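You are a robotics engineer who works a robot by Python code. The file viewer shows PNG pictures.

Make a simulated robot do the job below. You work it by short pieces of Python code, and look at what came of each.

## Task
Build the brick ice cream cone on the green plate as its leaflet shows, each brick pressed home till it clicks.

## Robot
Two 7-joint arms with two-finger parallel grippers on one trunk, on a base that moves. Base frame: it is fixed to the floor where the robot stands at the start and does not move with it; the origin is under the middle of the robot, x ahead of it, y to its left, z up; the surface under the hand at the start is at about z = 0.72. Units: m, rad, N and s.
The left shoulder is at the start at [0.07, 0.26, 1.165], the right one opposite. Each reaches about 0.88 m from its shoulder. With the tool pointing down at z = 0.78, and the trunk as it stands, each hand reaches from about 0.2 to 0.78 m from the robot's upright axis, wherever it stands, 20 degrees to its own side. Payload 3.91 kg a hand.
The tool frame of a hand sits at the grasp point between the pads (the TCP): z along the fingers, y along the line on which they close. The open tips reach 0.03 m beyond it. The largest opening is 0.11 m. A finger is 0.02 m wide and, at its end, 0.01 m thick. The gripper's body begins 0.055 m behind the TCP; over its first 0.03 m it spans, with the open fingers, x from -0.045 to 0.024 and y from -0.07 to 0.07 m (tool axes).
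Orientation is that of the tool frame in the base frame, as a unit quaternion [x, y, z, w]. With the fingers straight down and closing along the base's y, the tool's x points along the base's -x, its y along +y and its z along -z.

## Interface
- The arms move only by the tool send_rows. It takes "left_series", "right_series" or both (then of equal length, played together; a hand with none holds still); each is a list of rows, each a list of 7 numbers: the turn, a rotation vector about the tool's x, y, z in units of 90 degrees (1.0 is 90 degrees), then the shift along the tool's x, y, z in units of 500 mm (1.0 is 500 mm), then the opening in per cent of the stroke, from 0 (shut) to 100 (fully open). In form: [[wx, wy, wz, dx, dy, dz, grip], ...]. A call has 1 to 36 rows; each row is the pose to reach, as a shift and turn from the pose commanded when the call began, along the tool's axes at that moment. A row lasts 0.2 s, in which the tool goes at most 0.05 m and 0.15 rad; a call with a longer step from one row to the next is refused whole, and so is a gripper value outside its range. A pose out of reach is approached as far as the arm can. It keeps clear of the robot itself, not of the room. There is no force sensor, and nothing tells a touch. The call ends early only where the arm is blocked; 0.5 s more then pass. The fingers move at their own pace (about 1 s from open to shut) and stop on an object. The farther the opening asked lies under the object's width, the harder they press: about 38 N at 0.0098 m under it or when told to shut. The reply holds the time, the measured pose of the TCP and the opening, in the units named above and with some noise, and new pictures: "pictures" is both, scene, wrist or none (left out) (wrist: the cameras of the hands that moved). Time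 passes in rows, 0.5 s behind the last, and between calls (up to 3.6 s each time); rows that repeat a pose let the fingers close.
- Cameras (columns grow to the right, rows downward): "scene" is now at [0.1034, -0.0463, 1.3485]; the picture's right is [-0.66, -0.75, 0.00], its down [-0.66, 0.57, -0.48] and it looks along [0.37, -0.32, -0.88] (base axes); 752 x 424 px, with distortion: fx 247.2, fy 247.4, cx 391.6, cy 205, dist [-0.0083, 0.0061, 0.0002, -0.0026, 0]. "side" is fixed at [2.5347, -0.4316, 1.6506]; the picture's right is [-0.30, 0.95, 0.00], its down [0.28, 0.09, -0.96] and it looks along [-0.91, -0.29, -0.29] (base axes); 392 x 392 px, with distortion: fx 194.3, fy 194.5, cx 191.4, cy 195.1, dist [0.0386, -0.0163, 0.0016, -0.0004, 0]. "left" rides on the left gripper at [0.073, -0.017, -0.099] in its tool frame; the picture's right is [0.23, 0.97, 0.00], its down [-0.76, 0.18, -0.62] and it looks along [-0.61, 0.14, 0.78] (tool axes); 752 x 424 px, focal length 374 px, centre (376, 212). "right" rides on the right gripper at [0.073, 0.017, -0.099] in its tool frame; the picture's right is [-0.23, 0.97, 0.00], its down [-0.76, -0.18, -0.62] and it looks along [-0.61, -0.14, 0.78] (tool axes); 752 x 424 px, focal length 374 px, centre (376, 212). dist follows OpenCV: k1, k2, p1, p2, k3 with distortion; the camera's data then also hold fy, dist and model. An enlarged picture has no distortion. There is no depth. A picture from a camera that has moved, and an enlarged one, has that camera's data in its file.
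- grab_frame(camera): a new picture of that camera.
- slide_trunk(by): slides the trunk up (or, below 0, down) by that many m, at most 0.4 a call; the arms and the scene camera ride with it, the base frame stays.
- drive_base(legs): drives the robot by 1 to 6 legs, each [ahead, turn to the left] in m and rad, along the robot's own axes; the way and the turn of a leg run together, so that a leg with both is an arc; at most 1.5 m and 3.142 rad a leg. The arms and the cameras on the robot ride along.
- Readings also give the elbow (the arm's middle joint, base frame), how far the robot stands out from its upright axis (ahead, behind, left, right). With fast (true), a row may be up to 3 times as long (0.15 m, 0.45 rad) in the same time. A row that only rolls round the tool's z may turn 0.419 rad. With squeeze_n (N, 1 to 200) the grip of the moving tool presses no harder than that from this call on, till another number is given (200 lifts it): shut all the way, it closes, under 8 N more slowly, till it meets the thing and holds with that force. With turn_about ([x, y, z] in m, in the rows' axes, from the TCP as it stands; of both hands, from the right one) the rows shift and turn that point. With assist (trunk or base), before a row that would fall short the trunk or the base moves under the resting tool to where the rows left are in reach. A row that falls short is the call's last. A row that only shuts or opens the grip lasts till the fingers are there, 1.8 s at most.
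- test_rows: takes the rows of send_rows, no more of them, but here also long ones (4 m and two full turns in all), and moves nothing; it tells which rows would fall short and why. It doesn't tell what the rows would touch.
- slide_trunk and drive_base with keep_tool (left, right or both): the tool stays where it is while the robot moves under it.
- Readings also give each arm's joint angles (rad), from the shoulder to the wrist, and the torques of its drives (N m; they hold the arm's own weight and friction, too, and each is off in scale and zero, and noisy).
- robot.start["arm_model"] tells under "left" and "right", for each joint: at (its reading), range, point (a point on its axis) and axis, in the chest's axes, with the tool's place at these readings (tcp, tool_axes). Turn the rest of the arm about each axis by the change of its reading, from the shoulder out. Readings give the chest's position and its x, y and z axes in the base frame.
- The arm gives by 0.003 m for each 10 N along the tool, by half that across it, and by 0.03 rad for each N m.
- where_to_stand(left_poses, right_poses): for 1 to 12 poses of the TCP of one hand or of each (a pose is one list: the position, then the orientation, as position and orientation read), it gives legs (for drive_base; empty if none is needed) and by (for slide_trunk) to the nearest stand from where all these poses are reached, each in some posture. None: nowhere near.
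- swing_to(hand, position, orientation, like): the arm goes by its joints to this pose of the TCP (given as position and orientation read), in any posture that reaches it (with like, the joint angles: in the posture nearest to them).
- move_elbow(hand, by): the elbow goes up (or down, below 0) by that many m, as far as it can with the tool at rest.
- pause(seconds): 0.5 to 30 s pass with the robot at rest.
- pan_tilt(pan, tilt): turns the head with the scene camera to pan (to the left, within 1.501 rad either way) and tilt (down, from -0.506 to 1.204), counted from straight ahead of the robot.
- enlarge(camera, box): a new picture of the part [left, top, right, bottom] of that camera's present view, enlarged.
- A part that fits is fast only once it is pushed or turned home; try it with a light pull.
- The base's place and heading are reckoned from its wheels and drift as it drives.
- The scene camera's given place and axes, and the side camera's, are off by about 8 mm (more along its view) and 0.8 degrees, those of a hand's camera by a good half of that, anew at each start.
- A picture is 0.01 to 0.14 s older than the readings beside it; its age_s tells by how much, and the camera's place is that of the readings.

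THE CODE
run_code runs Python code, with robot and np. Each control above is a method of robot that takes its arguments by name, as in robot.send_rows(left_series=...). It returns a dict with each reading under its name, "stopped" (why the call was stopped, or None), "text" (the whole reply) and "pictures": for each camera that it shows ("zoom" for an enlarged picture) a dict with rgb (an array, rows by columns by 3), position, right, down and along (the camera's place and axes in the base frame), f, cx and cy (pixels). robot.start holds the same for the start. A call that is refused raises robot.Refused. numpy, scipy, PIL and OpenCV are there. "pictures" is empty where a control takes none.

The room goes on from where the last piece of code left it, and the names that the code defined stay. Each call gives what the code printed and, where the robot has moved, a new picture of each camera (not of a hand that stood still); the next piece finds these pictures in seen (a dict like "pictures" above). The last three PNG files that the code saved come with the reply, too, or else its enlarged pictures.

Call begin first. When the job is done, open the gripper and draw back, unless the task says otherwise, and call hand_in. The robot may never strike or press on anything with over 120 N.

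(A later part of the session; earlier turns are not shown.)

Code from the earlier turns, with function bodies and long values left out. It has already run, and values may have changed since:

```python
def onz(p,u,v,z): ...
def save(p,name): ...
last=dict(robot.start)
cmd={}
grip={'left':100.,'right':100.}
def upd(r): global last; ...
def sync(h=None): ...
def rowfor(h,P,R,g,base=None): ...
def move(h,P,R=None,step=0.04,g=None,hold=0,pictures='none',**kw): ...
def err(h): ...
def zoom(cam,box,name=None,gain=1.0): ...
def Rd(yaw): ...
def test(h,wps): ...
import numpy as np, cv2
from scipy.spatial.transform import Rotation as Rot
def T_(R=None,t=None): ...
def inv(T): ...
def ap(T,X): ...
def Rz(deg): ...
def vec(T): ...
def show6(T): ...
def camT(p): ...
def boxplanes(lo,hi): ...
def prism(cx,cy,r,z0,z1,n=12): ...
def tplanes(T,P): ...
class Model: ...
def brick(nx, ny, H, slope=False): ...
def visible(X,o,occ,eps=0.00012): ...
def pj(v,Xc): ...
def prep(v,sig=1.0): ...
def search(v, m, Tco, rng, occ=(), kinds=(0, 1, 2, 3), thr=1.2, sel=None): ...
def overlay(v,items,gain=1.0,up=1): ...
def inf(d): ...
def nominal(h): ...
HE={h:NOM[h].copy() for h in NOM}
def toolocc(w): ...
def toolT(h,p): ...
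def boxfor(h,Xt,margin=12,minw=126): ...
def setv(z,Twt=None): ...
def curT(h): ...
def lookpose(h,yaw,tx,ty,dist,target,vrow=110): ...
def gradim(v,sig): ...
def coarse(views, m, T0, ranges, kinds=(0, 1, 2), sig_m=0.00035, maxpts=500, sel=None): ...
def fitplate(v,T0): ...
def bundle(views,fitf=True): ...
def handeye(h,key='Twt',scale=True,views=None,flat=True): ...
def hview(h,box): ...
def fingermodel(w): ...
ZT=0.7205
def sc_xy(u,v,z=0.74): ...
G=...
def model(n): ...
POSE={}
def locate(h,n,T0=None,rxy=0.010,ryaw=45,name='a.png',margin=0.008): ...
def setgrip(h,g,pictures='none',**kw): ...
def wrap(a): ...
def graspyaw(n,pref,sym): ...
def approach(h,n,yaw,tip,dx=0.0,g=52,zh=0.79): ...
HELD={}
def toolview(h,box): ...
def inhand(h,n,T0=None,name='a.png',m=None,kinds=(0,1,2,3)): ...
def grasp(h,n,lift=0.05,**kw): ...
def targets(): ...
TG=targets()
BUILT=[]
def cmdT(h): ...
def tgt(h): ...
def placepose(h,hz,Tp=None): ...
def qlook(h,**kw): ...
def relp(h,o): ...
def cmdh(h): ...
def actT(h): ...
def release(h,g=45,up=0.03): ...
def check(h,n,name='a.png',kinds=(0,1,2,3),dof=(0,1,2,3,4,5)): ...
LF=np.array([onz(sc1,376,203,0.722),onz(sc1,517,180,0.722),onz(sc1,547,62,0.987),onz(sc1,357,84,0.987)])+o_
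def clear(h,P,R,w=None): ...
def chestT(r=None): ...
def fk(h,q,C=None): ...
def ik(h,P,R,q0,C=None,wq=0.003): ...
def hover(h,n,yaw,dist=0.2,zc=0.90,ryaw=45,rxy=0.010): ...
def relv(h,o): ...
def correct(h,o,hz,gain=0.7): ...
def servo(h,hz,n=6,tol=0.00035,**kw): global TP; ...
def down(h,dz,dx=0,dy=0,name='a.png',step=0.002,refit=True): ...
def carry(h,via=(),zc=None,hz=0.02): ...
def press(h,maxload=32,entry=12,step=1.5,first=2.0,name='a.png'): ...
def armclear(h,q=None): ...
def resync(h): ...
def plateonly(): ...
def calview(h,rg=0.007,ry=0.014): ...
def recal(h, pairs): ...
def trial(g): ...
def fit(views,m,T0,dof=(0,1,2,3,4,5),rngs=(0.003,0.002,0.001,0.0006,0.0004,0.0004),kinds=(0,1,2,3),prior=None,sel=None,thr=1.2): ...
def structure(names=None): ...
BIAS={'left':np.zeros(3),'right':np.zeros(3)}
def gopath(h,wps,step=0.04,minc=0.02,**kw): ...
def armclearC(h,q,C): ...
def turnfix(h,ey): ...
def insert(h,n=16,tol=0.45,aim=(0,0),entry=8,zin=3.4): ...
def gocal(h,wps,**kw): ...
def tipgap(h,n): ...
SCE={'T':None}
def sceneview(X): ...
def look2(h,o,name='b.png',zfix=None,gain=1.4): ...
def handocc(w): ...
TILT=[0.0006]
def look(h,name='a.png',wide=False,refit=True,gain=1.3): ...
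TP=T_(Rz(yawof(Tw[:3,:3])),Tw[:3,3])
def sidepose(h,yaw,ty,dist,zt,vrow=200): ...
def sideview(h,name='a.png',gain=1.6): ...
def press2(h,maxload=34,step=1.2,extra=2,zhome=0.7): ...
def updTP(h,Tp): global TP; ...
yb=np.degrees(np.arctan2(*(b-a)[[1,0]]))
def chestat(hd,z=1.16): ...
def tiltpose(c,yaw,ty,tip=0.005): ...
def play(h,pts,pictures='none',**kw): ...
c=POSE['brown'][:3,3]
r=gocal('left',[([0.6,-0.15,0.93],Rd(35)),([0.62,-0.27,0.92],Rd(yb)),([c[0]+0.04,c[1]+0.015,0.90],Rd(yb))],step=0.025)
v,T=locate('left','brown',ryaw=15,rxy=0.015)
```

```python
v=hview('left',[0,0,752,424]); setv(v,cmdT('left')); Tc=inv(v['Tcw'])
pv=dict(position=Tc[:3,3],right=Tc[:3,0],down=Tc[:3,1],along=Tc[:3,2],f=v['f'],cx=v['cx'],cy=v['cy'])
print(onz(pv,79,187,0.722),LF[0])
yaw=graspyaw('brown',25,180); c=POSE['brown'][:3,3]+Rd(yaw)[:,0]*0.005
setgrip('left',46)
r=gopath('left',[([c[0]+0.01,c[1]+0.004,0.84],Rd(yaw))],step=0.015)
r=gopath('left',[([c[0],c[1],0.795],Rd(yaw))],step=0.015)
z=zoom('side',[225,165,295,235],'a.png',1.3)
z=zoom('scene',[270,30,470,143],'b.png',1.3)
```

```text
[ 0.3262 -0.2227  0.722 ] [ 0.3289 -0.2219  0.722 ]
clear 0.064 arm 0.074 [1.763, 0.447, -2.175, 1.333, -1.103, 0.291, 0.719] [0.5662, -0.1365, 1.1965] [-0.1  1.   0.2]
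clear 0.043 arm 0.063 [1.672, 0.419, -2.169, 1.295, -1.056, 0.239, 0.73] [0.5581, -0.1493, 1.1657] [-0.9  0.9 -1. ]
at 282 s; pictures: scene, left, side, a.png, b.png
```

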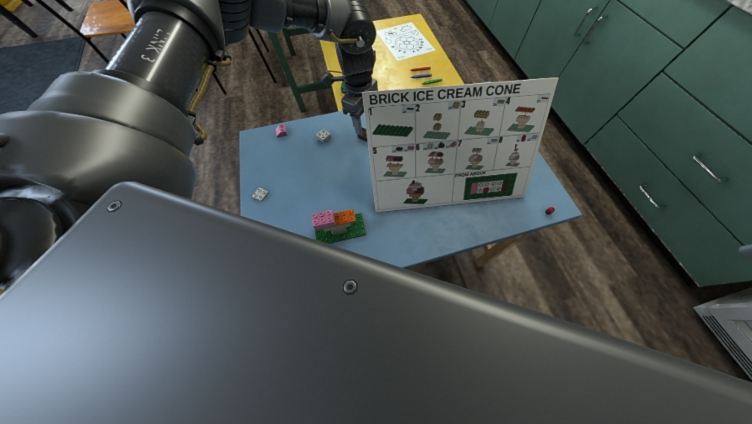

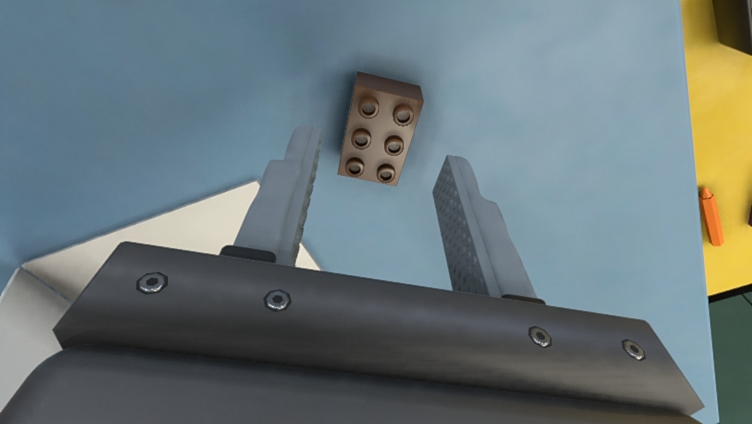

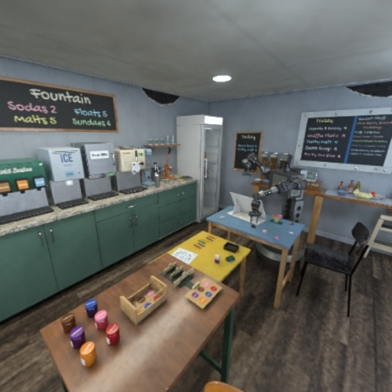

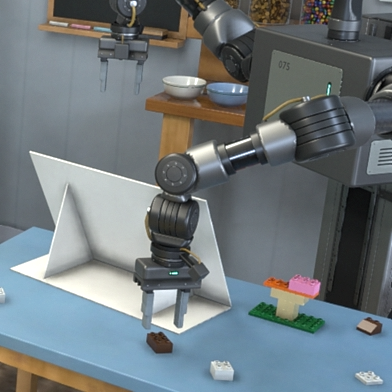

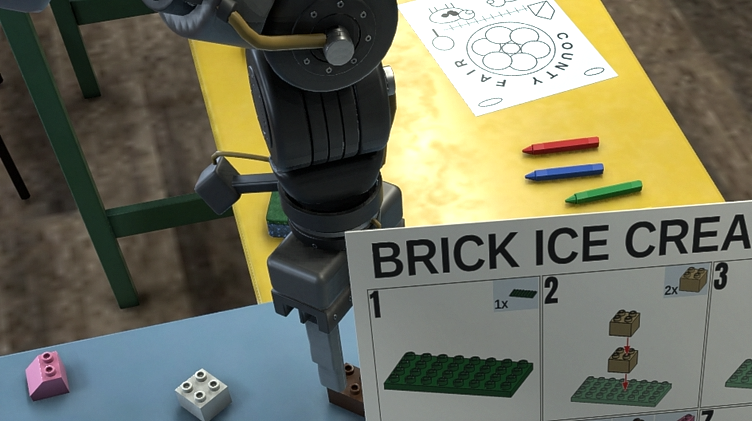

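```python
r=approach('left','brown',yaw,0.006,dx=-0.005,g=46); print(armclear('left'))
v=grasp('left','brown')
r=gopath('left',[([0.6,-0.33,0.87],Rd(25)),([0.6,-0.2,0.92],Rd(35)),([0.54,-0.16,0.93],Rd(40))],step=0.025)
r=upd(robot.drive_base(legs=[[0,0.44]])); print(r['stopped'],r['robot x, y, heading'],r['right_position'],r['left_position']); sync()
r=upd(robot.pan_tilt(pan=0.0,tilt=1.15))
```

```text
brown [ 559.76 -364.54  719.97    0.      0.     22.12] -> [ 559.98 -364.37  720.5 ] {'n': 424, 'rms': 0.066, 'frac': 0.79, 'sd': array([0.18, 0.06, 0.33, 0.  , 0.  , 0.1 ]), 'q': array([ 0.06, -0.03,  0.05,  0.06])} score 0.83
brown [ 558.29 -364.2   720.78    0.      0.     22.14] -> [ 558.13 -364.31  720.5 ] {'n': 418, 'rms': 0.06, 'frac': 0.9, 'sd': array([0.2 , 0.05, 0.28, 0.  , 0.  , 0.09]), 'q': array([ 0.05, -0.  ,  0.05,  0.05])} score 0.8
brick in tool [-6.5  -0.8  35.72  0.   -0.   -0.  ] err (array([-0.712 , -0.0112, -0.6   ]), array([0.2935, 0.2909, 0.1402]))
0.054
width 0.0304
in hand [-6.8   0.35 35.89 -0.35  0.04 -0.4 ] {'n': 366, 'rms': 0.047, 'frac': 0.96, 'sd': array([0.22, 0.09, 0.27, 0.22, 0.18, 0.11]), 'q': array([ 0.08, -0.02,  0.07,  0.08])} w 0.0304
clear 0.059 arm 0.127 [2.065, 0.96, -2.103, 2.171, -1.319, 0.164, 1.29] [0.6225, 0.0576, 1.2489] [ 1.   1.2 -0.9]
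None [0.0004, -0.0013, -0.558] [0.0938, -0.4921, 1.08] [0.5577, 0.0892, 0.9284]
at 294 s; pictures: scene, right, left, side, b.png, a.png
```

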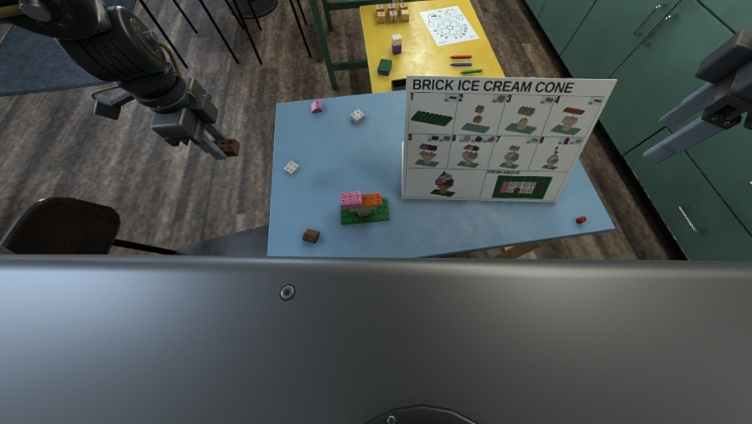

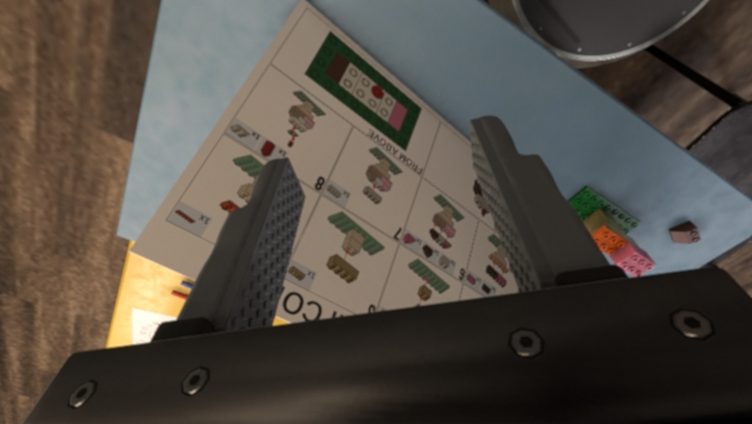

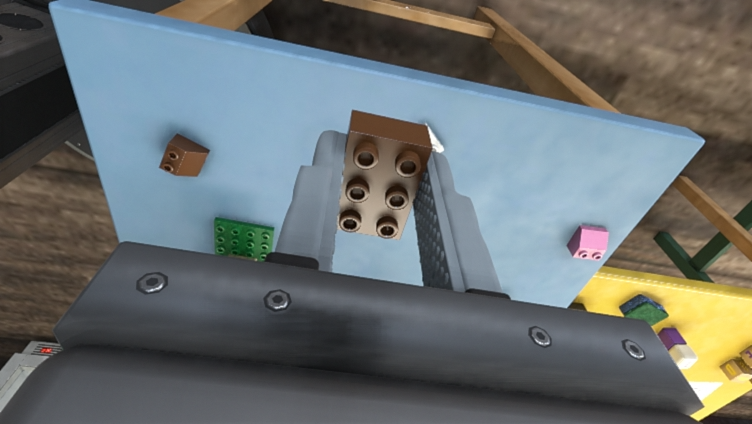

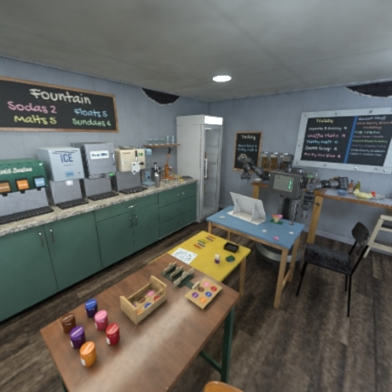

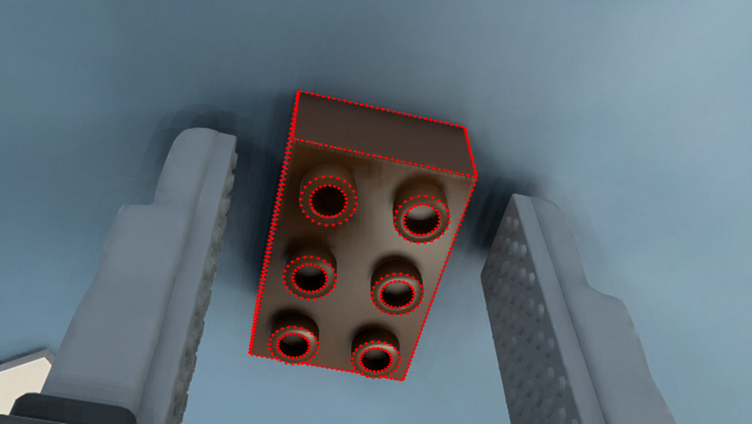

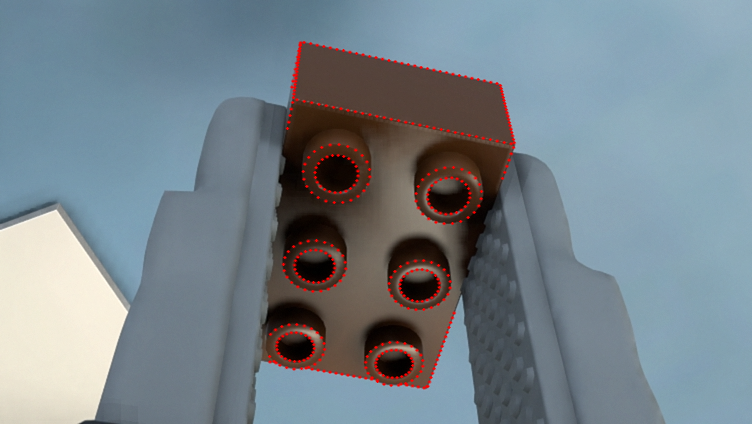

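```python
P,R=placepose('left',0.038); P=P+TP[:3,0]*0.003
r=gocal('left',[([0.5,0.0,0.92],R),([0.42,-0.09,0.90],R),(P+[0,0,0.015],R)],step=0.03)
r=move('left',P,R,step=0.01,hold=2)
BIAS['left']=np.array([0.0025,0,0])
o=servo('left',0.028,n=1,wide=True,tol=0.001)
o=servo('left',0.0065,n=2,tol=0.0008)
BIAS['left']=np.zeros(3)
SCE['T']=None; s2=look2('left',o)
```

```text
clear 0.245 arm 0.254 [1.979, 0.691, -2.019, 2.251, -1.237, 0.134, 1.623] [0.5607, 0.2154, 1.2594] [-0.9 -0.8  1.7]
clear 0.135 arm 0.156 [1.883, 0.353, -1.941, 2.239, -1.19, 0.077, 1.958] [0.553, 0.0836, 1.2542] [-1.3 -2.   0.6]
clear 0.087 arm 0.128 [1.824, 0.099, -1.906, 2.224, -1.175, 0.021, 2.197] [0.5167, -0.0029, 1.2359] [-0.8 -1.2  1. ]
recal [-1.6  -0.44 -1.16  0.13  0.03  0.03]
servo [-1.56  2.11 36.7 ] [0.31 0.11 0.05] pl [ 350.62 -121.02  720.37   -0.13   -0.2  -115.24] 0.74 0.9
servo [-0.03  0.17 28.04] [ 0.39 -0.07 -0.08] pl [ 349.2  -119.79  720.95   -0.12   -0.16 -115.14] 0.66 0.94
servo [-0.03  0.16 28.11] [ 0.41 -0.1  -0.06] pl [ 349.19 -119.8   720.85   -0.13   -0.15 -115.15] 0.66 0.93
servo [ 0.13 -1.1   6.56] [0.26 0.03 0.03] pl [ 350.29 -120.01  720.91   -0.16   -0.17 -115.25] 0.84 0.86
servo [ 0.11 -1.18  6.61] [0.22 0.03 0.01] pl [ 351.1  -120.28  720.82   -0.15   -0.18 -115.23] 0.84 0.86
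  scene rel [ 2.64 -1.25  6.61 -0.04] 0.77 0.73 150 cam [13.78  4.35 -3.9   0.34 -0.3  -0.99]
at 303 s; pictures: scene, left, side, a.png, b.png
```

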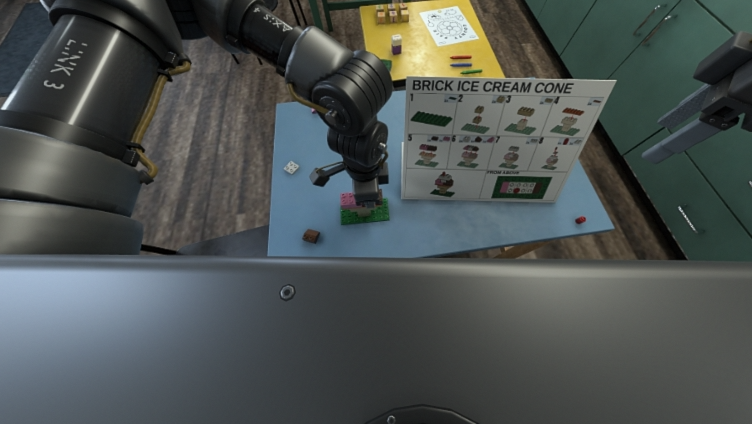

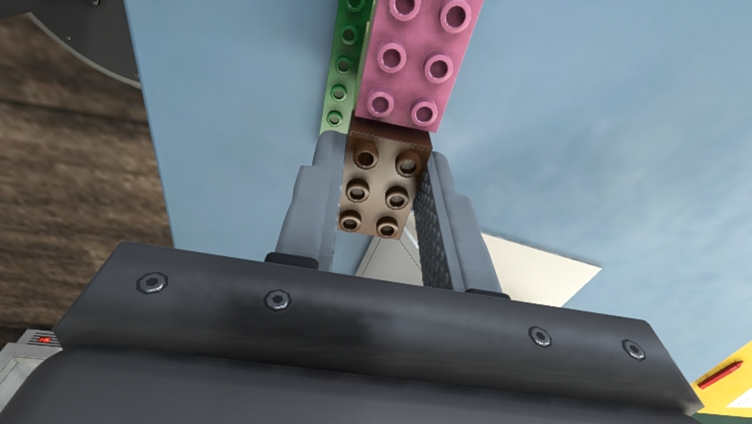

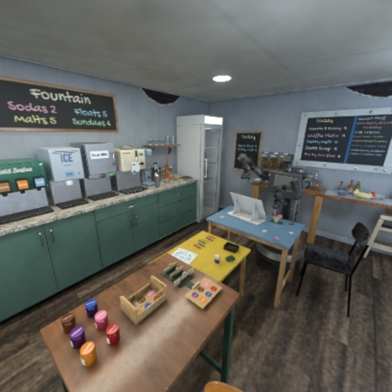

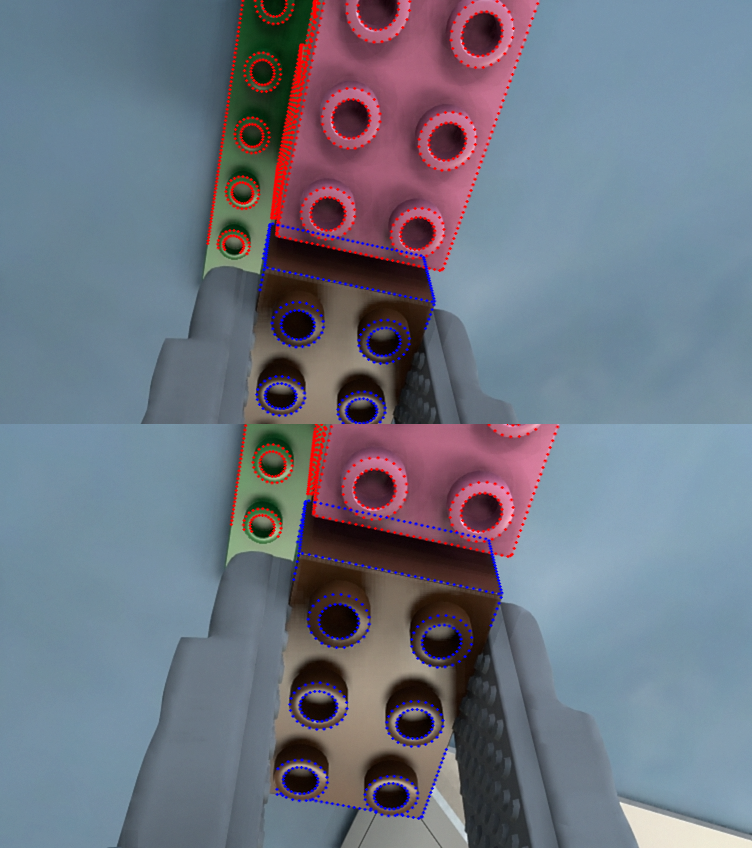

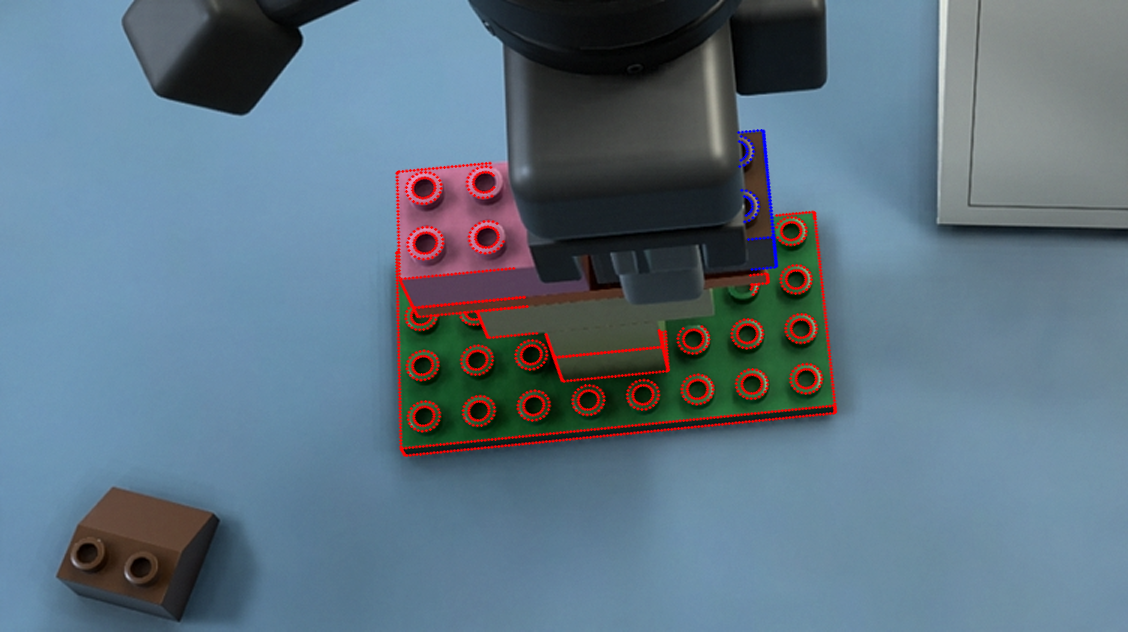

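```python
_fit=fit
def look(h,name='a.png',wide=False,refit=True,gain=1.3):
    ms=structure(); A=actT(h); T0=inv(A)@TP; held=HELD.get(h)
    X=ap(T0,ms.X); X=X[visible(X,HE[h][:3,3],toolocc(last[h+'_width']))]
    V=[toolview(h,boxfor(h,X,margin=6))]
    if held:
        mb=model(held[0]); Xn=ap(held[1],mb.X)
        vz=toolview(h,boxfor(h,np.vstack([Xn,ap(T0@tgt(h)@T_(None,[0,0,-0.008]),mb.X)]),margin=12)); V.append(vz)
        Tb=held[1]; zb=TG[held[0]][2,3]
        side=[n for n in BUILT if abs(TG[n][2,3]-zb)<0.001]
        vb=dict(vz,occ=vz['occ']+[tplanes(inv(HE[h])@T0@TG[n],P+[0,0,0,0.001]) for n in side for P in model(n).occ])
        if refit:
            Tb,Ib=fit([vb],mb,Tb,rngs=(0.0008,0.0006,0.0004,0.0004),prior=[.001,.0005,.002,.01,.02,.01])
            if Ib['frac']<0.72 or refit=='wide':
                T2,s=coarse([vb],mb,held[1],{0:(0.002,0.0005),2:(0.005,0.0005),4:(np.radians(4),np.radians(2))},maxpts=300)
                T2,I2=fit([vb],mb,T2,rngs=(0.0008,0.0006,0.0004,0.0004),prior=[.001,.0005,.002,.01,.02,.01])
                if I2['frac']>Ib['frac']+0.05: Tb,Ib=T2,I2
            HELD[h]=(held[0],Tb)
        oc=[tplanes(inv(HE[h])@Tb,P+[0,0,0,0.0008]) for P in mb.occ]
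        Vs=[dict(v,occ=v['occ']+oc) for v in V]
    else: Vs=V
    best=None
    for rg in ([] if wide else [{0:(0.0024,0.0006),1:(0.0024,0.0006),2:(0.003,0.001)}])+[{0:(0.006,0.0007),1:(0.006,0.0007),2:(0.006,0.0015),5:(0.03,0.015)}]:
        T,s=coarse(Vs[:1],ms,T0,rg)
        T,I=fit(Vs,ms,T,rngs=(0.0008,0.0006,0.0004,0.0004),kinds=(0,1,2),prior=[.01,.01,.01,TILT[0],TILT[0],.05])
        if best is None or I['frac']>best[1]['frac']: best=(T,I)
        if I['frac']>0.62: break
    T,I=best
    out=dict(Ttp=T,Twp=A@T,V=V,frac=I['frac'],bfrac=Ib['frac'] if held and refit else None)
    print('plate',show6(out['Twp']),I['n'],I['frac'],I['rms'])
    if held:
        out['rel']=rel=inv(T@tgt(h))@Tb
        print(' brick-target (plate axes mm,deg)',relp(h,out),'| in hand',(Tb[:3,3]*1000).round(2),out['bfrac'])
    if name:
        ims=[overlay(v,[(ms,T,(255,0,0),vs['occ'])]+([(mb,Tb,(0,0,255),vb['occ'])] if held else []),gain=gain) for v,vs in zip(V,Vs)]
        save(np.vstack(ims),name)
    return out
o=down('left',1.0,dx=-1.6,dy=0.5)
o,ok=insert('left',zin=3.2)
s2=look2('left',o)
```

```text
h 5.7 rel [0.71 0.25 6.58] [ 0.3   0.01 -0.01] slip [ 0.13  0.13 -0.09] err [0.1 1.4 0.6] pl [ 350.13 -119.85   -0.1    -0.02 -115.24] 0.73 0.96
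h 5.7 rel [0.84 0.17 6.61] [ 0.32  0.04 -0.03] slip [ 0.14  0.15 -0.09] err [-0.   1.3  0.6] pl [ 350.25 -119.78   -0.12   -0.04 -115.23] 0.73 0.97
h 4.7 rel [-0.01  0.4   5.56] [ 0.3  -0.01 -0.01] slip [ 0.16  0.17 -0.11] err [1.  0.6 0.4] pl [ 349.89 -119.82   -0.07    0.04 -115.24] 0.7 0.96
h 3.7 rel [-0.03 -0.47  4.45] [0.24 0.14 0.  ] slip [ 0.17  0.17 -0.11] err [-0.2  0.6 -0.2] pl [ 350.74 -120.46   -0.16   -0.16 -115.26] 0.79 0.94
h 3.5 rel [-0.03 -0.03  3.87] [0.24 0.08 0.05] slip [ 0.17  0.16 -0.13] err [ 2.   0.4 -1. ] pl [ 352.69 -119.91   -0.07   -0.14 -115.3 ] 0.76 0.95
h 2.5 rel [-0.   -0.03  3.79] [0.29 0.08 0.03] slip [ 0.16  0.16 -0.12] err [ 2.   0.3 -0.1] pl [ 352.65 -119.97   -0.09   -0.11 -115.29] 0.78 0.96
h 1.5 rel [-0.08 -0.03  3.63] [ 0.29 -0.17  0.08] slip [ 0.17  0.18 -0.13] err [1.8 0.  0.5] pl [ 352.55 -120.03    0.15    0.07 -115.33] 0.78 0.96
h 0.5 rel [-0.04  0.04  3.43] [ 0.32 -0.2   0.1 ] slip [ 0.09  0.06 -0.17] err [-0.2  0.2  1.5] pl [ 350.81 -120.02    0.24    0.1  -115.36] 0.75 0.97
aligned but not entering
  scene rel [-0.02 -0.13  3.43 -0.44] 0.76 0.88 152 cam [13.26  4.88 -3.87  0.28  0.2  -0.89]
at 309 s; pictures: scene, left, side, a.png, b.png
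```

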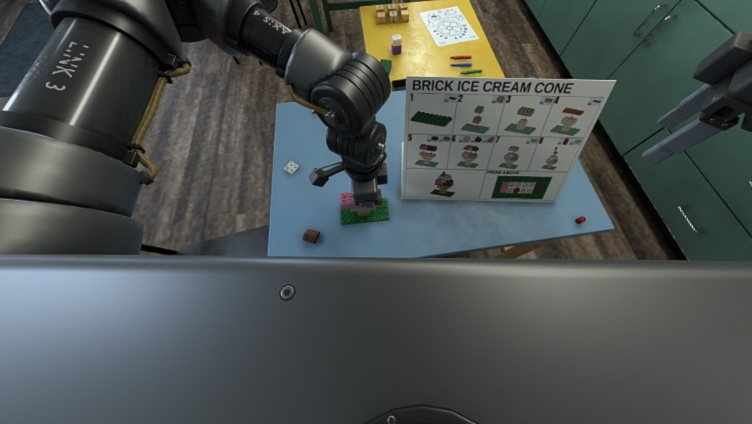

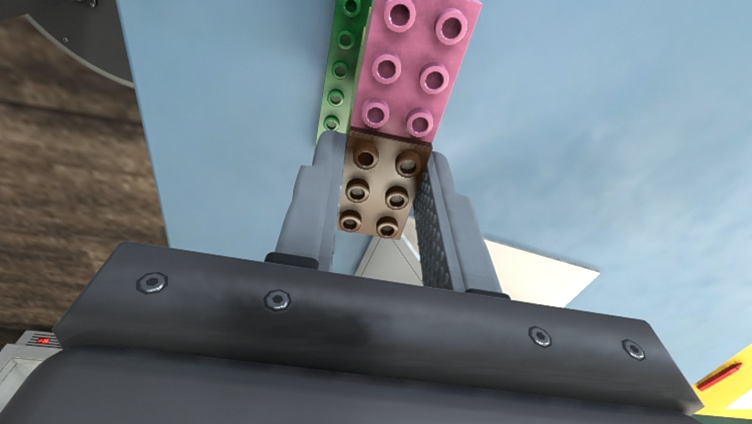

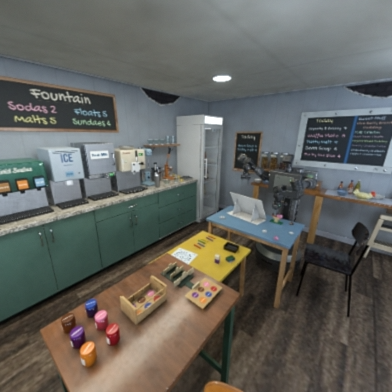

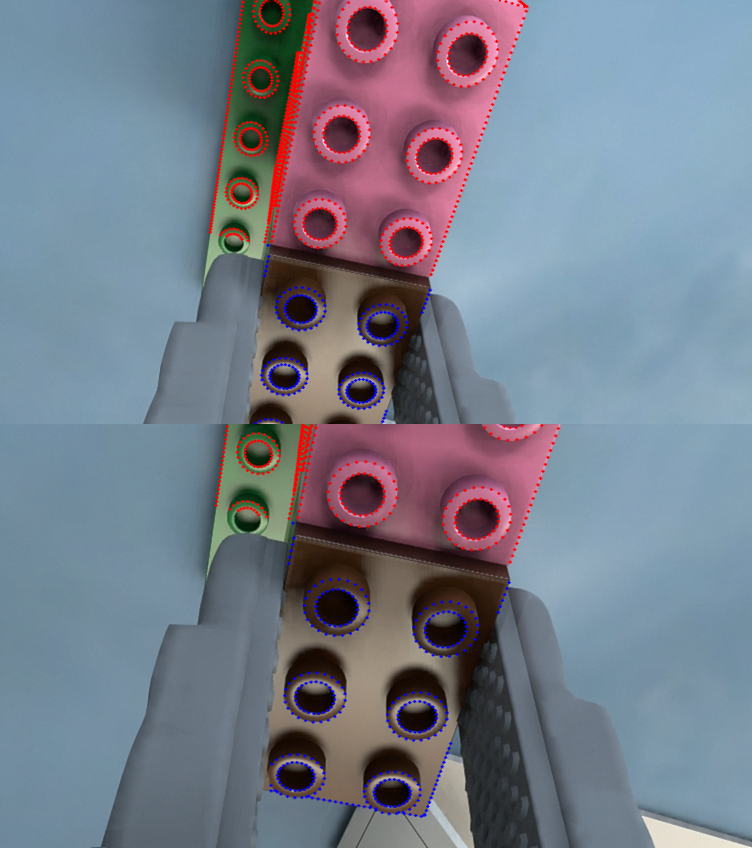

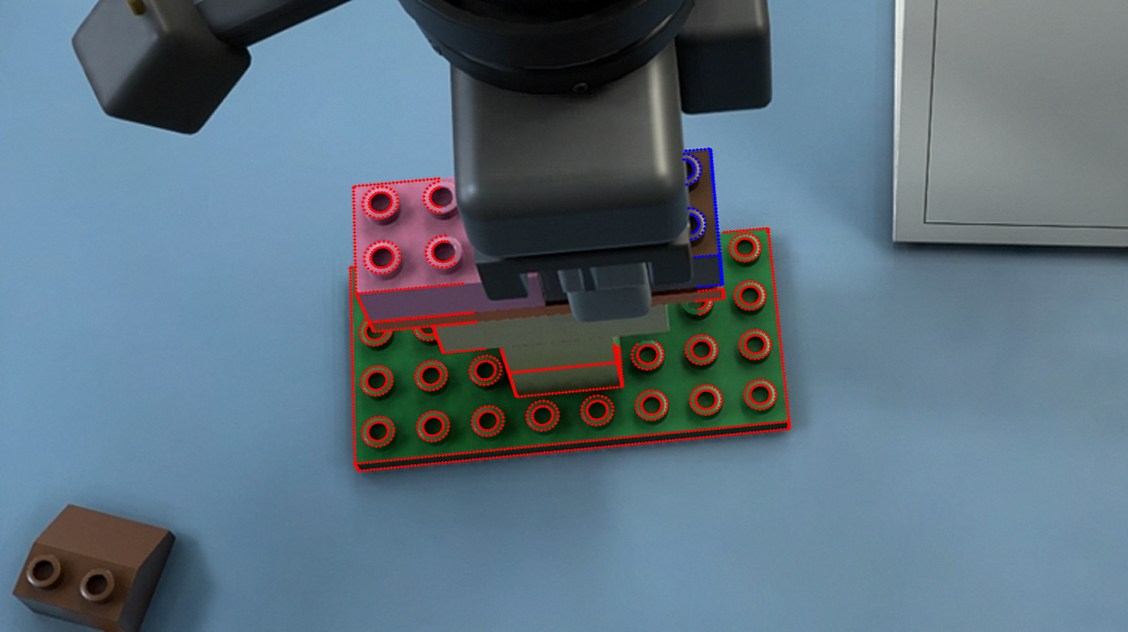

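```python
o=press2('left')
```

```text
h -0.7 rel [-0.09  0.04  3.23] [ 0.36 -0.45  0.11] slip [ 0.09  0.08 -0.1 ] err [-0.3  0.   2.4] pl [ 350.52 -119.81    0.39    0.25 -115.38] 0.78 0.95
h -1.9 rel [-0.45  0.03  2.82] [ 0.36 -0.21  0.21] slip [ 0.14  0.15 -0.12] err [ 0.5 -0.9  3.9] pl [ 351.08 -121.23    0.17    0.13 -115.46] 0.72 0.96
h -3.1 rel [-0.5   0.03  2.74] [ 0.36 -0.23  0.22] slip [ 0.15  0.16 -0.13] err [ 0.6 -0.8  5.1] pl [ 351.18 -121.14    0.2     0.15 -115.47] 0.71 0.96
h -4.3 rel [-0.6   0.03  0.54] [ 0.31 -0.38  0.16] slip [0.2  0.23 0.01] err [-0.8 -1.   3.3] pl [ 349.83 -121.41    0.25    0.09 -115.48] 0.69 0.92
h -5.5 rel [-0.58  0.05  0.54] [ 0.32 -0.42  0.17] slip [0.18 0.21 0.04] err [-0.9 -1.1  4.4] pl [ 349.75 -121.52    0.27    0.07 -115.49] 0.71 0.92
h -6.7 rel [-0.57  0.05  0.52] [ 0.33 -0.41  0.17] slip [0.17 0.2  0.04] err [-0.9 -1.1  5.6] pl [ 349.74 -121.53    0.26    0.07 -115.49] 0.7 0.93
home, load 24
at 313 s; pictures: scene, left, side, a.png
```

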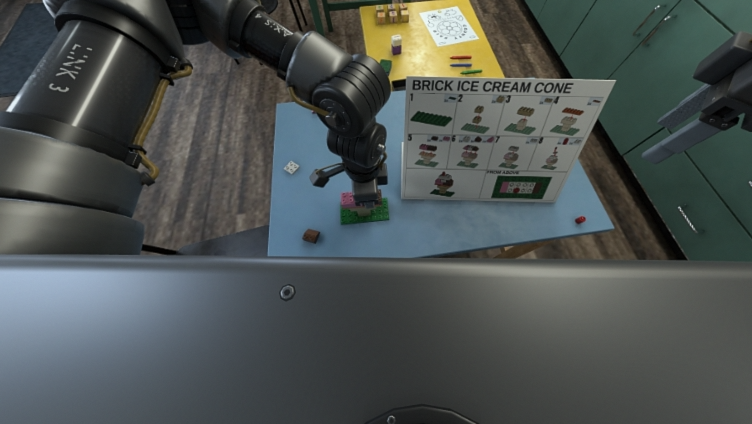

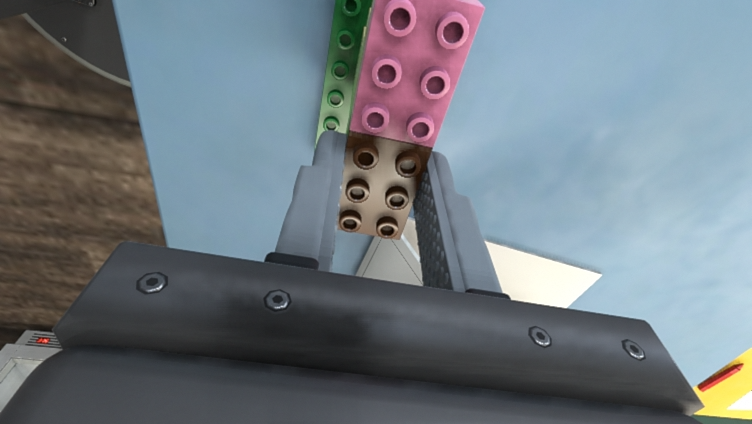

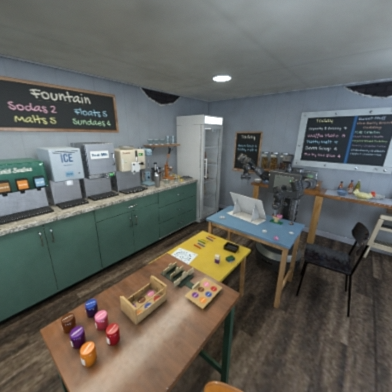

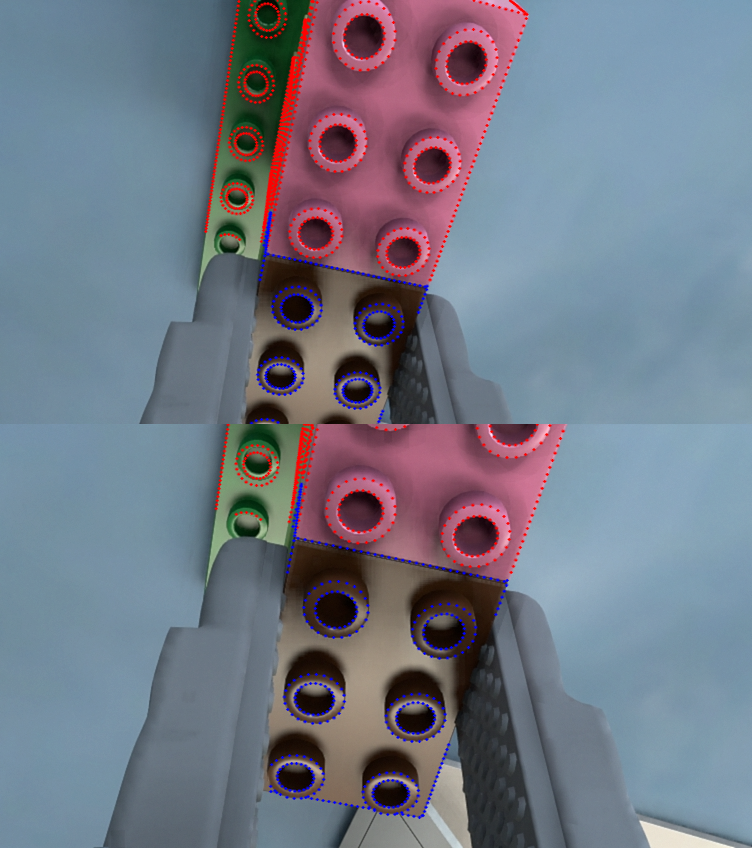

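```python
o=down('left',1.2); o=down('left',1.0)
release('left',g=70,up=0.025)
o,vz,Tp=check('left','brown',name='b.png'); updTP('left',Tp)
def goside(h='left',yaw=15,ty=-42,dist=0.27,zt=0.06,zup=0.92):
    P,R=sidepose(h,yaw,ty,dist,zt); c=cmd[h][0]
    return gopath(h,[([c[0],c[1],max(c[2],zup)],None),([0.45,-0.07,zup],Rd(40)),(P+[0,0,0.04],R),(P,R)],step=0.03)
r=goside(zup=0.9); v=sideview('left',gain=1.5)
```

```text
h -7.9 rel [-0.55  0.05  0.52] [ 0.31 -0.4   0.15] slip [0.18 0.22 0.05] err [-0.9 -1.1  6.7] pl [ 349.77 -121.54    0.25    0.03 -115.47] 0.7 0.93
h -8.9 rel [-0.5   0.04  0.47] [ 0.3  -0.4   0.12] slip [0.16 0.2  0.08] err [-1.  -1.2  7.7] pl [ 349.66 -121.65    0.22    0.02 -115.46] 0.7 0.92
brown free fit [ 0.05  0.51 -0.13  1.2  -0.3   0.17] 0.91 | z only -0.19 0.78 | plate [ 349.95 -119.35  721.23    0.52    0.78 -115.36] 0.7
clear 0.086 arm 0.217 [1.559, 0.648, -2.039, 1.674, -0.88, 0.646, 0.337] [0.5769, 0.1895, 1.1329] [-0.2  1.5 -1.7]
at 321 s; pictures: scene, left, side, b.png, a.png
```

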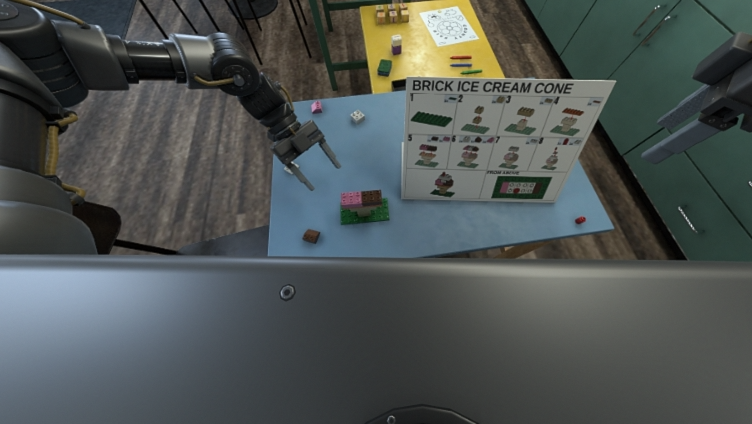

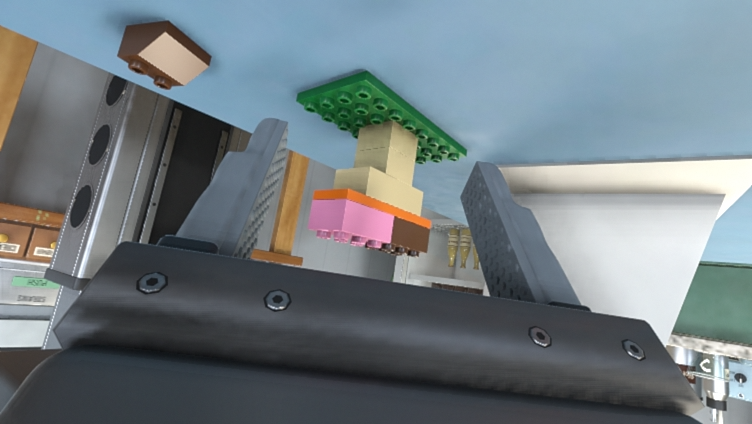

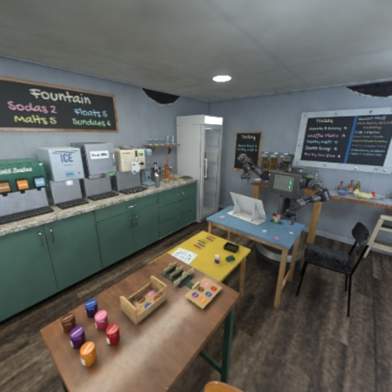

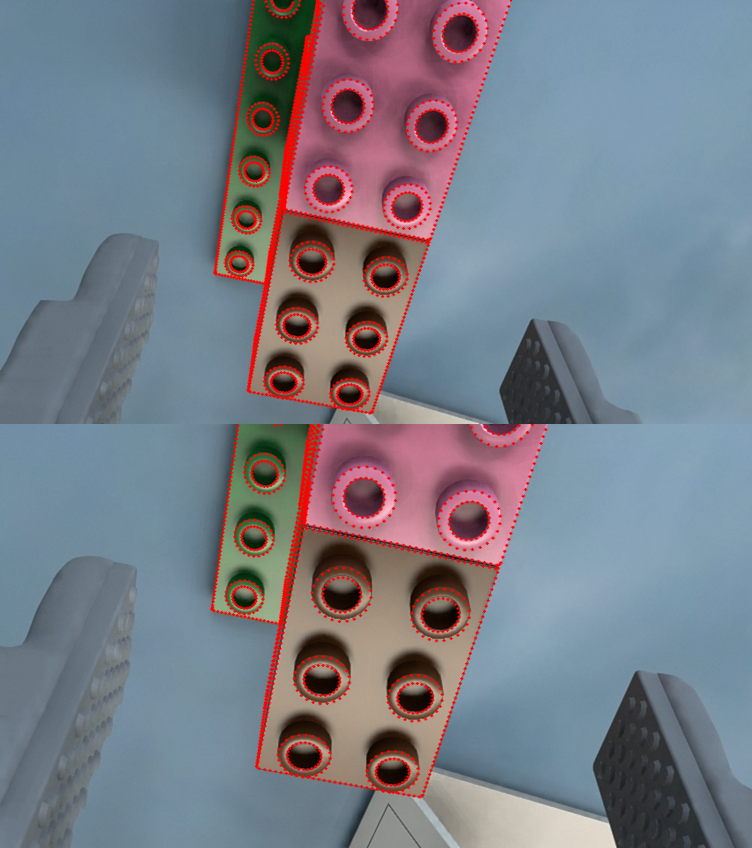

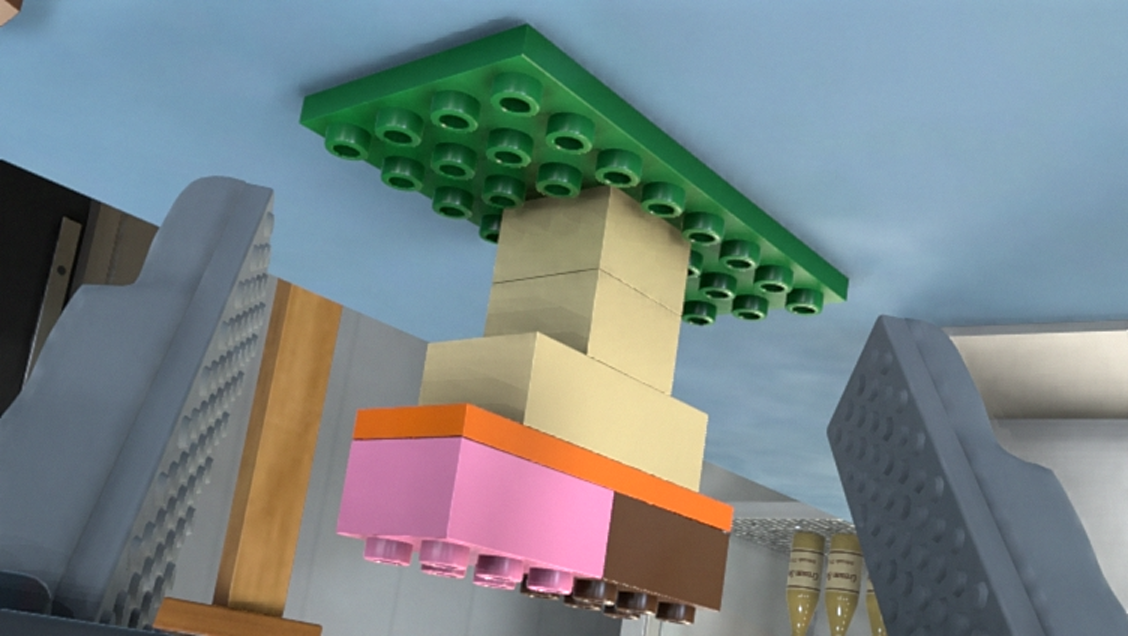

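```python
POSE['white']=T_(Rz(75),np.r_[G['white']+[0.002,0.0],ZT])
P,R=lookpose('left',70,0,0,0.2,POSE['white'][:3,3]+[0,0,0.014])
r=gopath('left',[(cmd['left'][0]+[0.01,0,0.05],None),([0.56,-0.16,0.88],Rd(50)),(P+[0,0,0.04],R),(P,R)],step=0.03)
v,T=locate('left','white',ryaw=45)
```

```text
clear 0.11 arm 0.106 [1.564, -0.145, -2.327, 0.504, -1.136, 0.637, 1.004] [0.4707, -0.0809, 1.1214] [ 0.8  2.2 -0.7]
white [ 640.19 -257.22  721.44    0.      0.    101.24] -> [ 640.14 -257.63  720.5 ] {'n': 310, 'rms': 0.042, 'frac': 0.92, 'sd': array([0.25, 0.08, 0.58, 0.  , 0.  , 0.13]), 'q': array([ 0.03, -0.04,  0.03, -0.01])} score 0.85
at 325 s; pictures: scene, left, side, a.png
```

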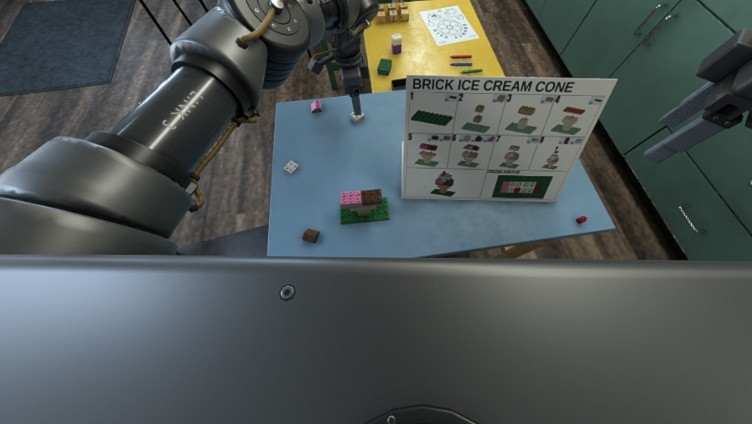

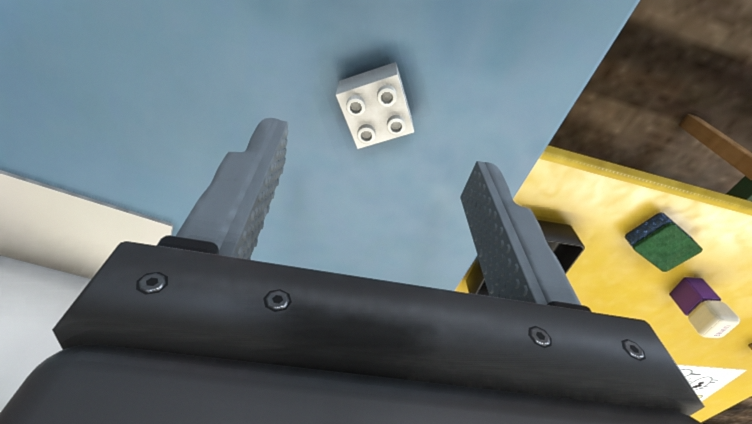

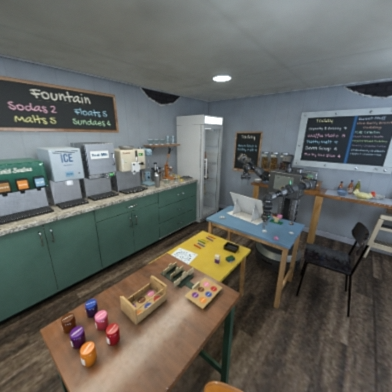

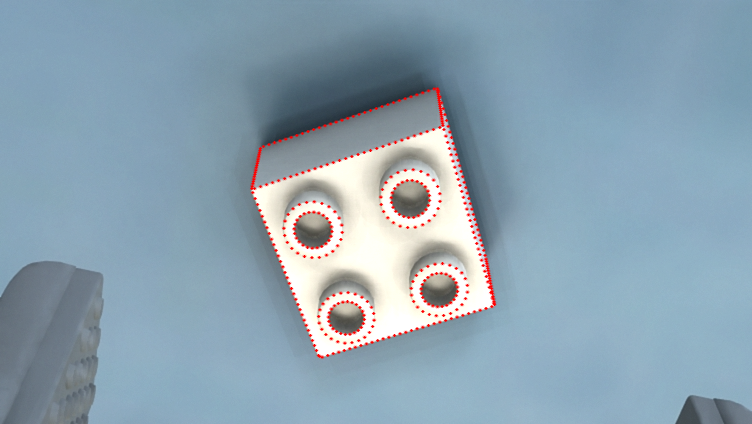

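```python
yaw=graspyaw('white',90,90); c=POSE['white'][:3,3]
print(yaw,last['chest position'],test('left',[([c[0],c[1],0.79],Rd(yaw)),([c[0],c[1],0.754],Rd(yaw))]))
for hd in(-0.558,-0.7,-0.8):
  for z in(1.16,1.10):
    for n,P,yw in(('white',np.r_[c[:2],0.755],yaw),('pslope',np.r_[G['pslope'],0.755],60)):
        C=chestat(hd,z);q1,e=ik('left',P,Rd(yw),np.array([1.6,0.1,-2.2,1.0,-1.0,0.4,1.0]),C);print(hd,z,n,q1.round(2),round(e,4),armclearC('left',q1,C))
```

```text
101.24274325193147 [-0.0001, -0.0, 1.1476] every row is in reach
-0.558 1.16 white [ 1.42 -0.21 -2.56  0.38 -0.92  0.77  1.69] 0.0024 0.076
-0.558 1.16 pslope [ 1.42 -0.   -2.56  0.35 -0.87  0.79  0.78] 0.0515 0.188
-0.558 1.1 white [ 1.55 -0.15 -2.35  0.5  -1.11  0.64  1.57] 0.0001 0.083
-0.558 1.1 pslope [ 1.53 -0.   -2.56  0.39 -0.97  0.84  0.74] 0.0252 0.186
-0.7 1.16 white [ 1.47  0.15 -2.07  0.77 -1.13  0.29  1.6 ] 0.0 0.115
-0.7 1.16 pslope [ 1.5   0.25 -2.45  0.65 -0.87  0.62  0.84] 0.0 0.211
-0.7 1.1 white [ 1.59  0.2  -2.05  0.91 -1.19  0.3   1.66] 0.0 0.115
-0.7 1.1 pslope [ 1.63  0.31 -2.39  0.79 -0.98  0.58  0.81] 0.0 0.217
-0.8 1.16 white [ 1.49  0.36 -2.04  1.01 -1.1   0.19  1.72] 0.0 0.123
-0.8 1.16 pslope [ 1.55  0.47 -2.33  0.88 -0.91  0.44  0.84] 0.0 0.229
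-0.8 1.1 white [ 1.61  0.39 -2.04  1.13 -1.17  0.23  1.77] 0.0 0.121
-0.8 1.1 pslope [ 1.68  0.52 -2.32  1.   -1.    0.44  0.85] 0.0 0.231
at 325 s; pictures: scene, side
```

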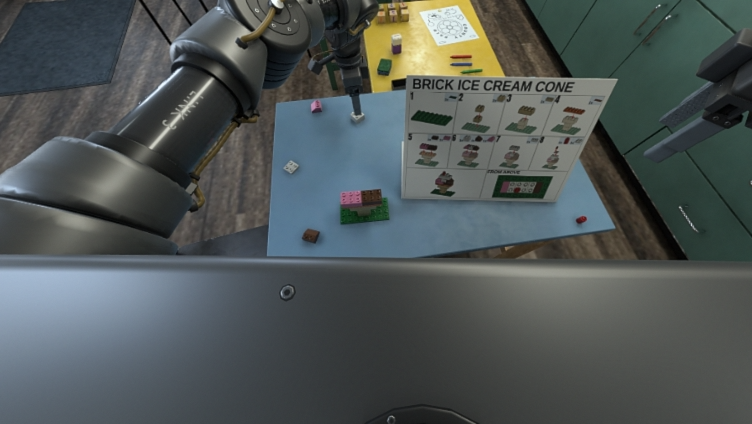

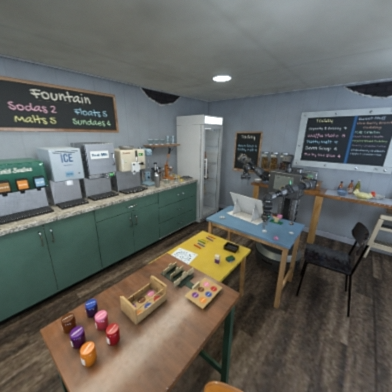

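```python
r=move('left',cmd['left'][0]+[0,0,0.03])
r=upd(robot.drive_base(legs=[[0,-0.13]],keep_tool='left')); print(r['stopped'],r['robot x, y, heading'],r['left_position']); sync()
c=POSE['white'][:3,3]
r=gocal('left',[([c[0],c[1]+0.01,0.84],Rd(85)),([c[0],c[1],0.82],Rd(yaw)),([c[0],c[1],0.80],Rd(yaw))],step=0.02)
v,T=locate('left','white',ryaw=5,rxy=0.01)
r=approach('left','white',graspyaw('white',90,90),0.005,g=48)
v=grasp('left','white')
P,R=placepose('left',0.025)
r=gocal('left',[([0.6,-0.22,0.87],Rd(85)),([0.48,-0.16,0.89],Rd(70)),(P+[0,0,0.012],R)],step=0.03)
r=move('left',P,R,step=0.01,hold=2)
o=servo('left',0.0058,n=2,wide=True,tol=0.0006)
```

```text
None [-0.0053, 0.0011, -0.679] [0.6425, -0.2564, 0.8416]
clear 0.116 arm 0.137 [1.655, 0.23, -2.019, 0.997, -1.244, 0.298, 1.391] [0.5468, -0.0322, 1.1641] [ 0.3 -0.3 -0.7]
clear 0.11 arm 0.135 [1.592, 0.192, -1.97, 0.885, -1.269, 0.265, 1.614] [0.5397, -0.048, 1.1441] [-0.5  0.8 -0.3]
clear 0.106 arm 0.13 [1.557, 0.176, -1.979, 0.846, -1.243, 0.258, 1.6] [0.5352, -0.0534, 1.1289] [-0.7 -0.8  0.6]
recal [-0.05 -0.37  0.12  0.07 -0.13  0.01]
white [ 640.95 -256.11  720.04    0.      0.    100.74] -> [ 640.85 -255.91  720.5 ] {'n': 315, 'rms': 0.039, 'frac': 0.91, 'sd': array([0.25, 0.08, 0.54, 0.  , 0.  , 0.12]), 'q': array([ 0.02, -0.06,  0.04, -0.  ])} score 0.92
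white [ 640.39 -256.68  719.79    0.      0.    100.88] -> [ 640.24 -256.35  720.5 ] {'n': 310, 'rms': 0.04, 'frac': 0.91, 'sd': array([0.26, 0.07, 0.52, 0.  , 0.  , 0.12]), 'q': array([ 0.03, -0.05,  0.03,  0.01])} score 0.9
white [ 640.4  -257.02  719.59    0.      0.    101.  ] -> [ 640.15 -256.48  720.5 ] {'n': 311, 'rms': 0.041, 'frac': 0.9, 'sd': array([0.27, 0.07, 0.41, 0.  , 0.  , 0.13]), 'q': array([ 0.05, -0.02, -0.  ,  0.01])} score 0.84
brick in tool [-0.69  0.04 35.91  0.   -0.   -0.  ] err (array([0.1638, 1.452 , 1.2   ]), array([ 0.265 , -0.2189, -0.0062]))
width 0.0301
in hand [-0.59  0.27 35.74 -0.03 -0.19 -0.09] {'n': 280, 'rms': 0.042, 'frac': 0.95, 'sd': array([0.25, 0.13, 0.38, 0.29, 0.21, 0.21]), 'q': array([ 0.06, -0.02,  0.  ,  0.  ])} w 0.0301
clear 0.09 arm 0.111 [1.731, 0.344, -1.972, 1.347, -1.267, 0.227, 1.599] [0.5637, 0.0074, 1.1957] [ 0.3 -0.7 -0.6]
clear 0.078 arm 0.091 [1.84, 0.443, -1.95, 1.998, -1.239, 0.113, 1.864] [0.5693, 0.048, 1.2302] [ 0.5  0.3 -0.9]
clear 0.086 arm 0.141 [1.82, 0.265, -1.901, 2.409, -1.216, -0.024, 2.337] [0.5466, -0.0176, 1.2324] [ 1.   0.3 -0.1]
recal [0.5  0.55 0.5  0.02 0.17 0.12]
servo [ 0.98 -1.32 25.72] [-0.28  0.05  0.18] pl [ 351.08 -120.65  721.49   -0.04   -0.22 -115.5 ] 0.58 0.97
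servo [-2.43 -0.48  6.54] [-0.31 -0.66  0.13] pl [ 351.03 -119.02  720.45    0.65    0.2  -115.44] 0.67 0.98
servo [ 0.34 -0.35  6.48] [-0.32 -0.67  0.12] pl [ 351.72 -120.67  718.92    0.69    0.24 -115.43] 0.71 0.97
at 345 s; pictures: scene, right, left, side, b.png, a.png
```

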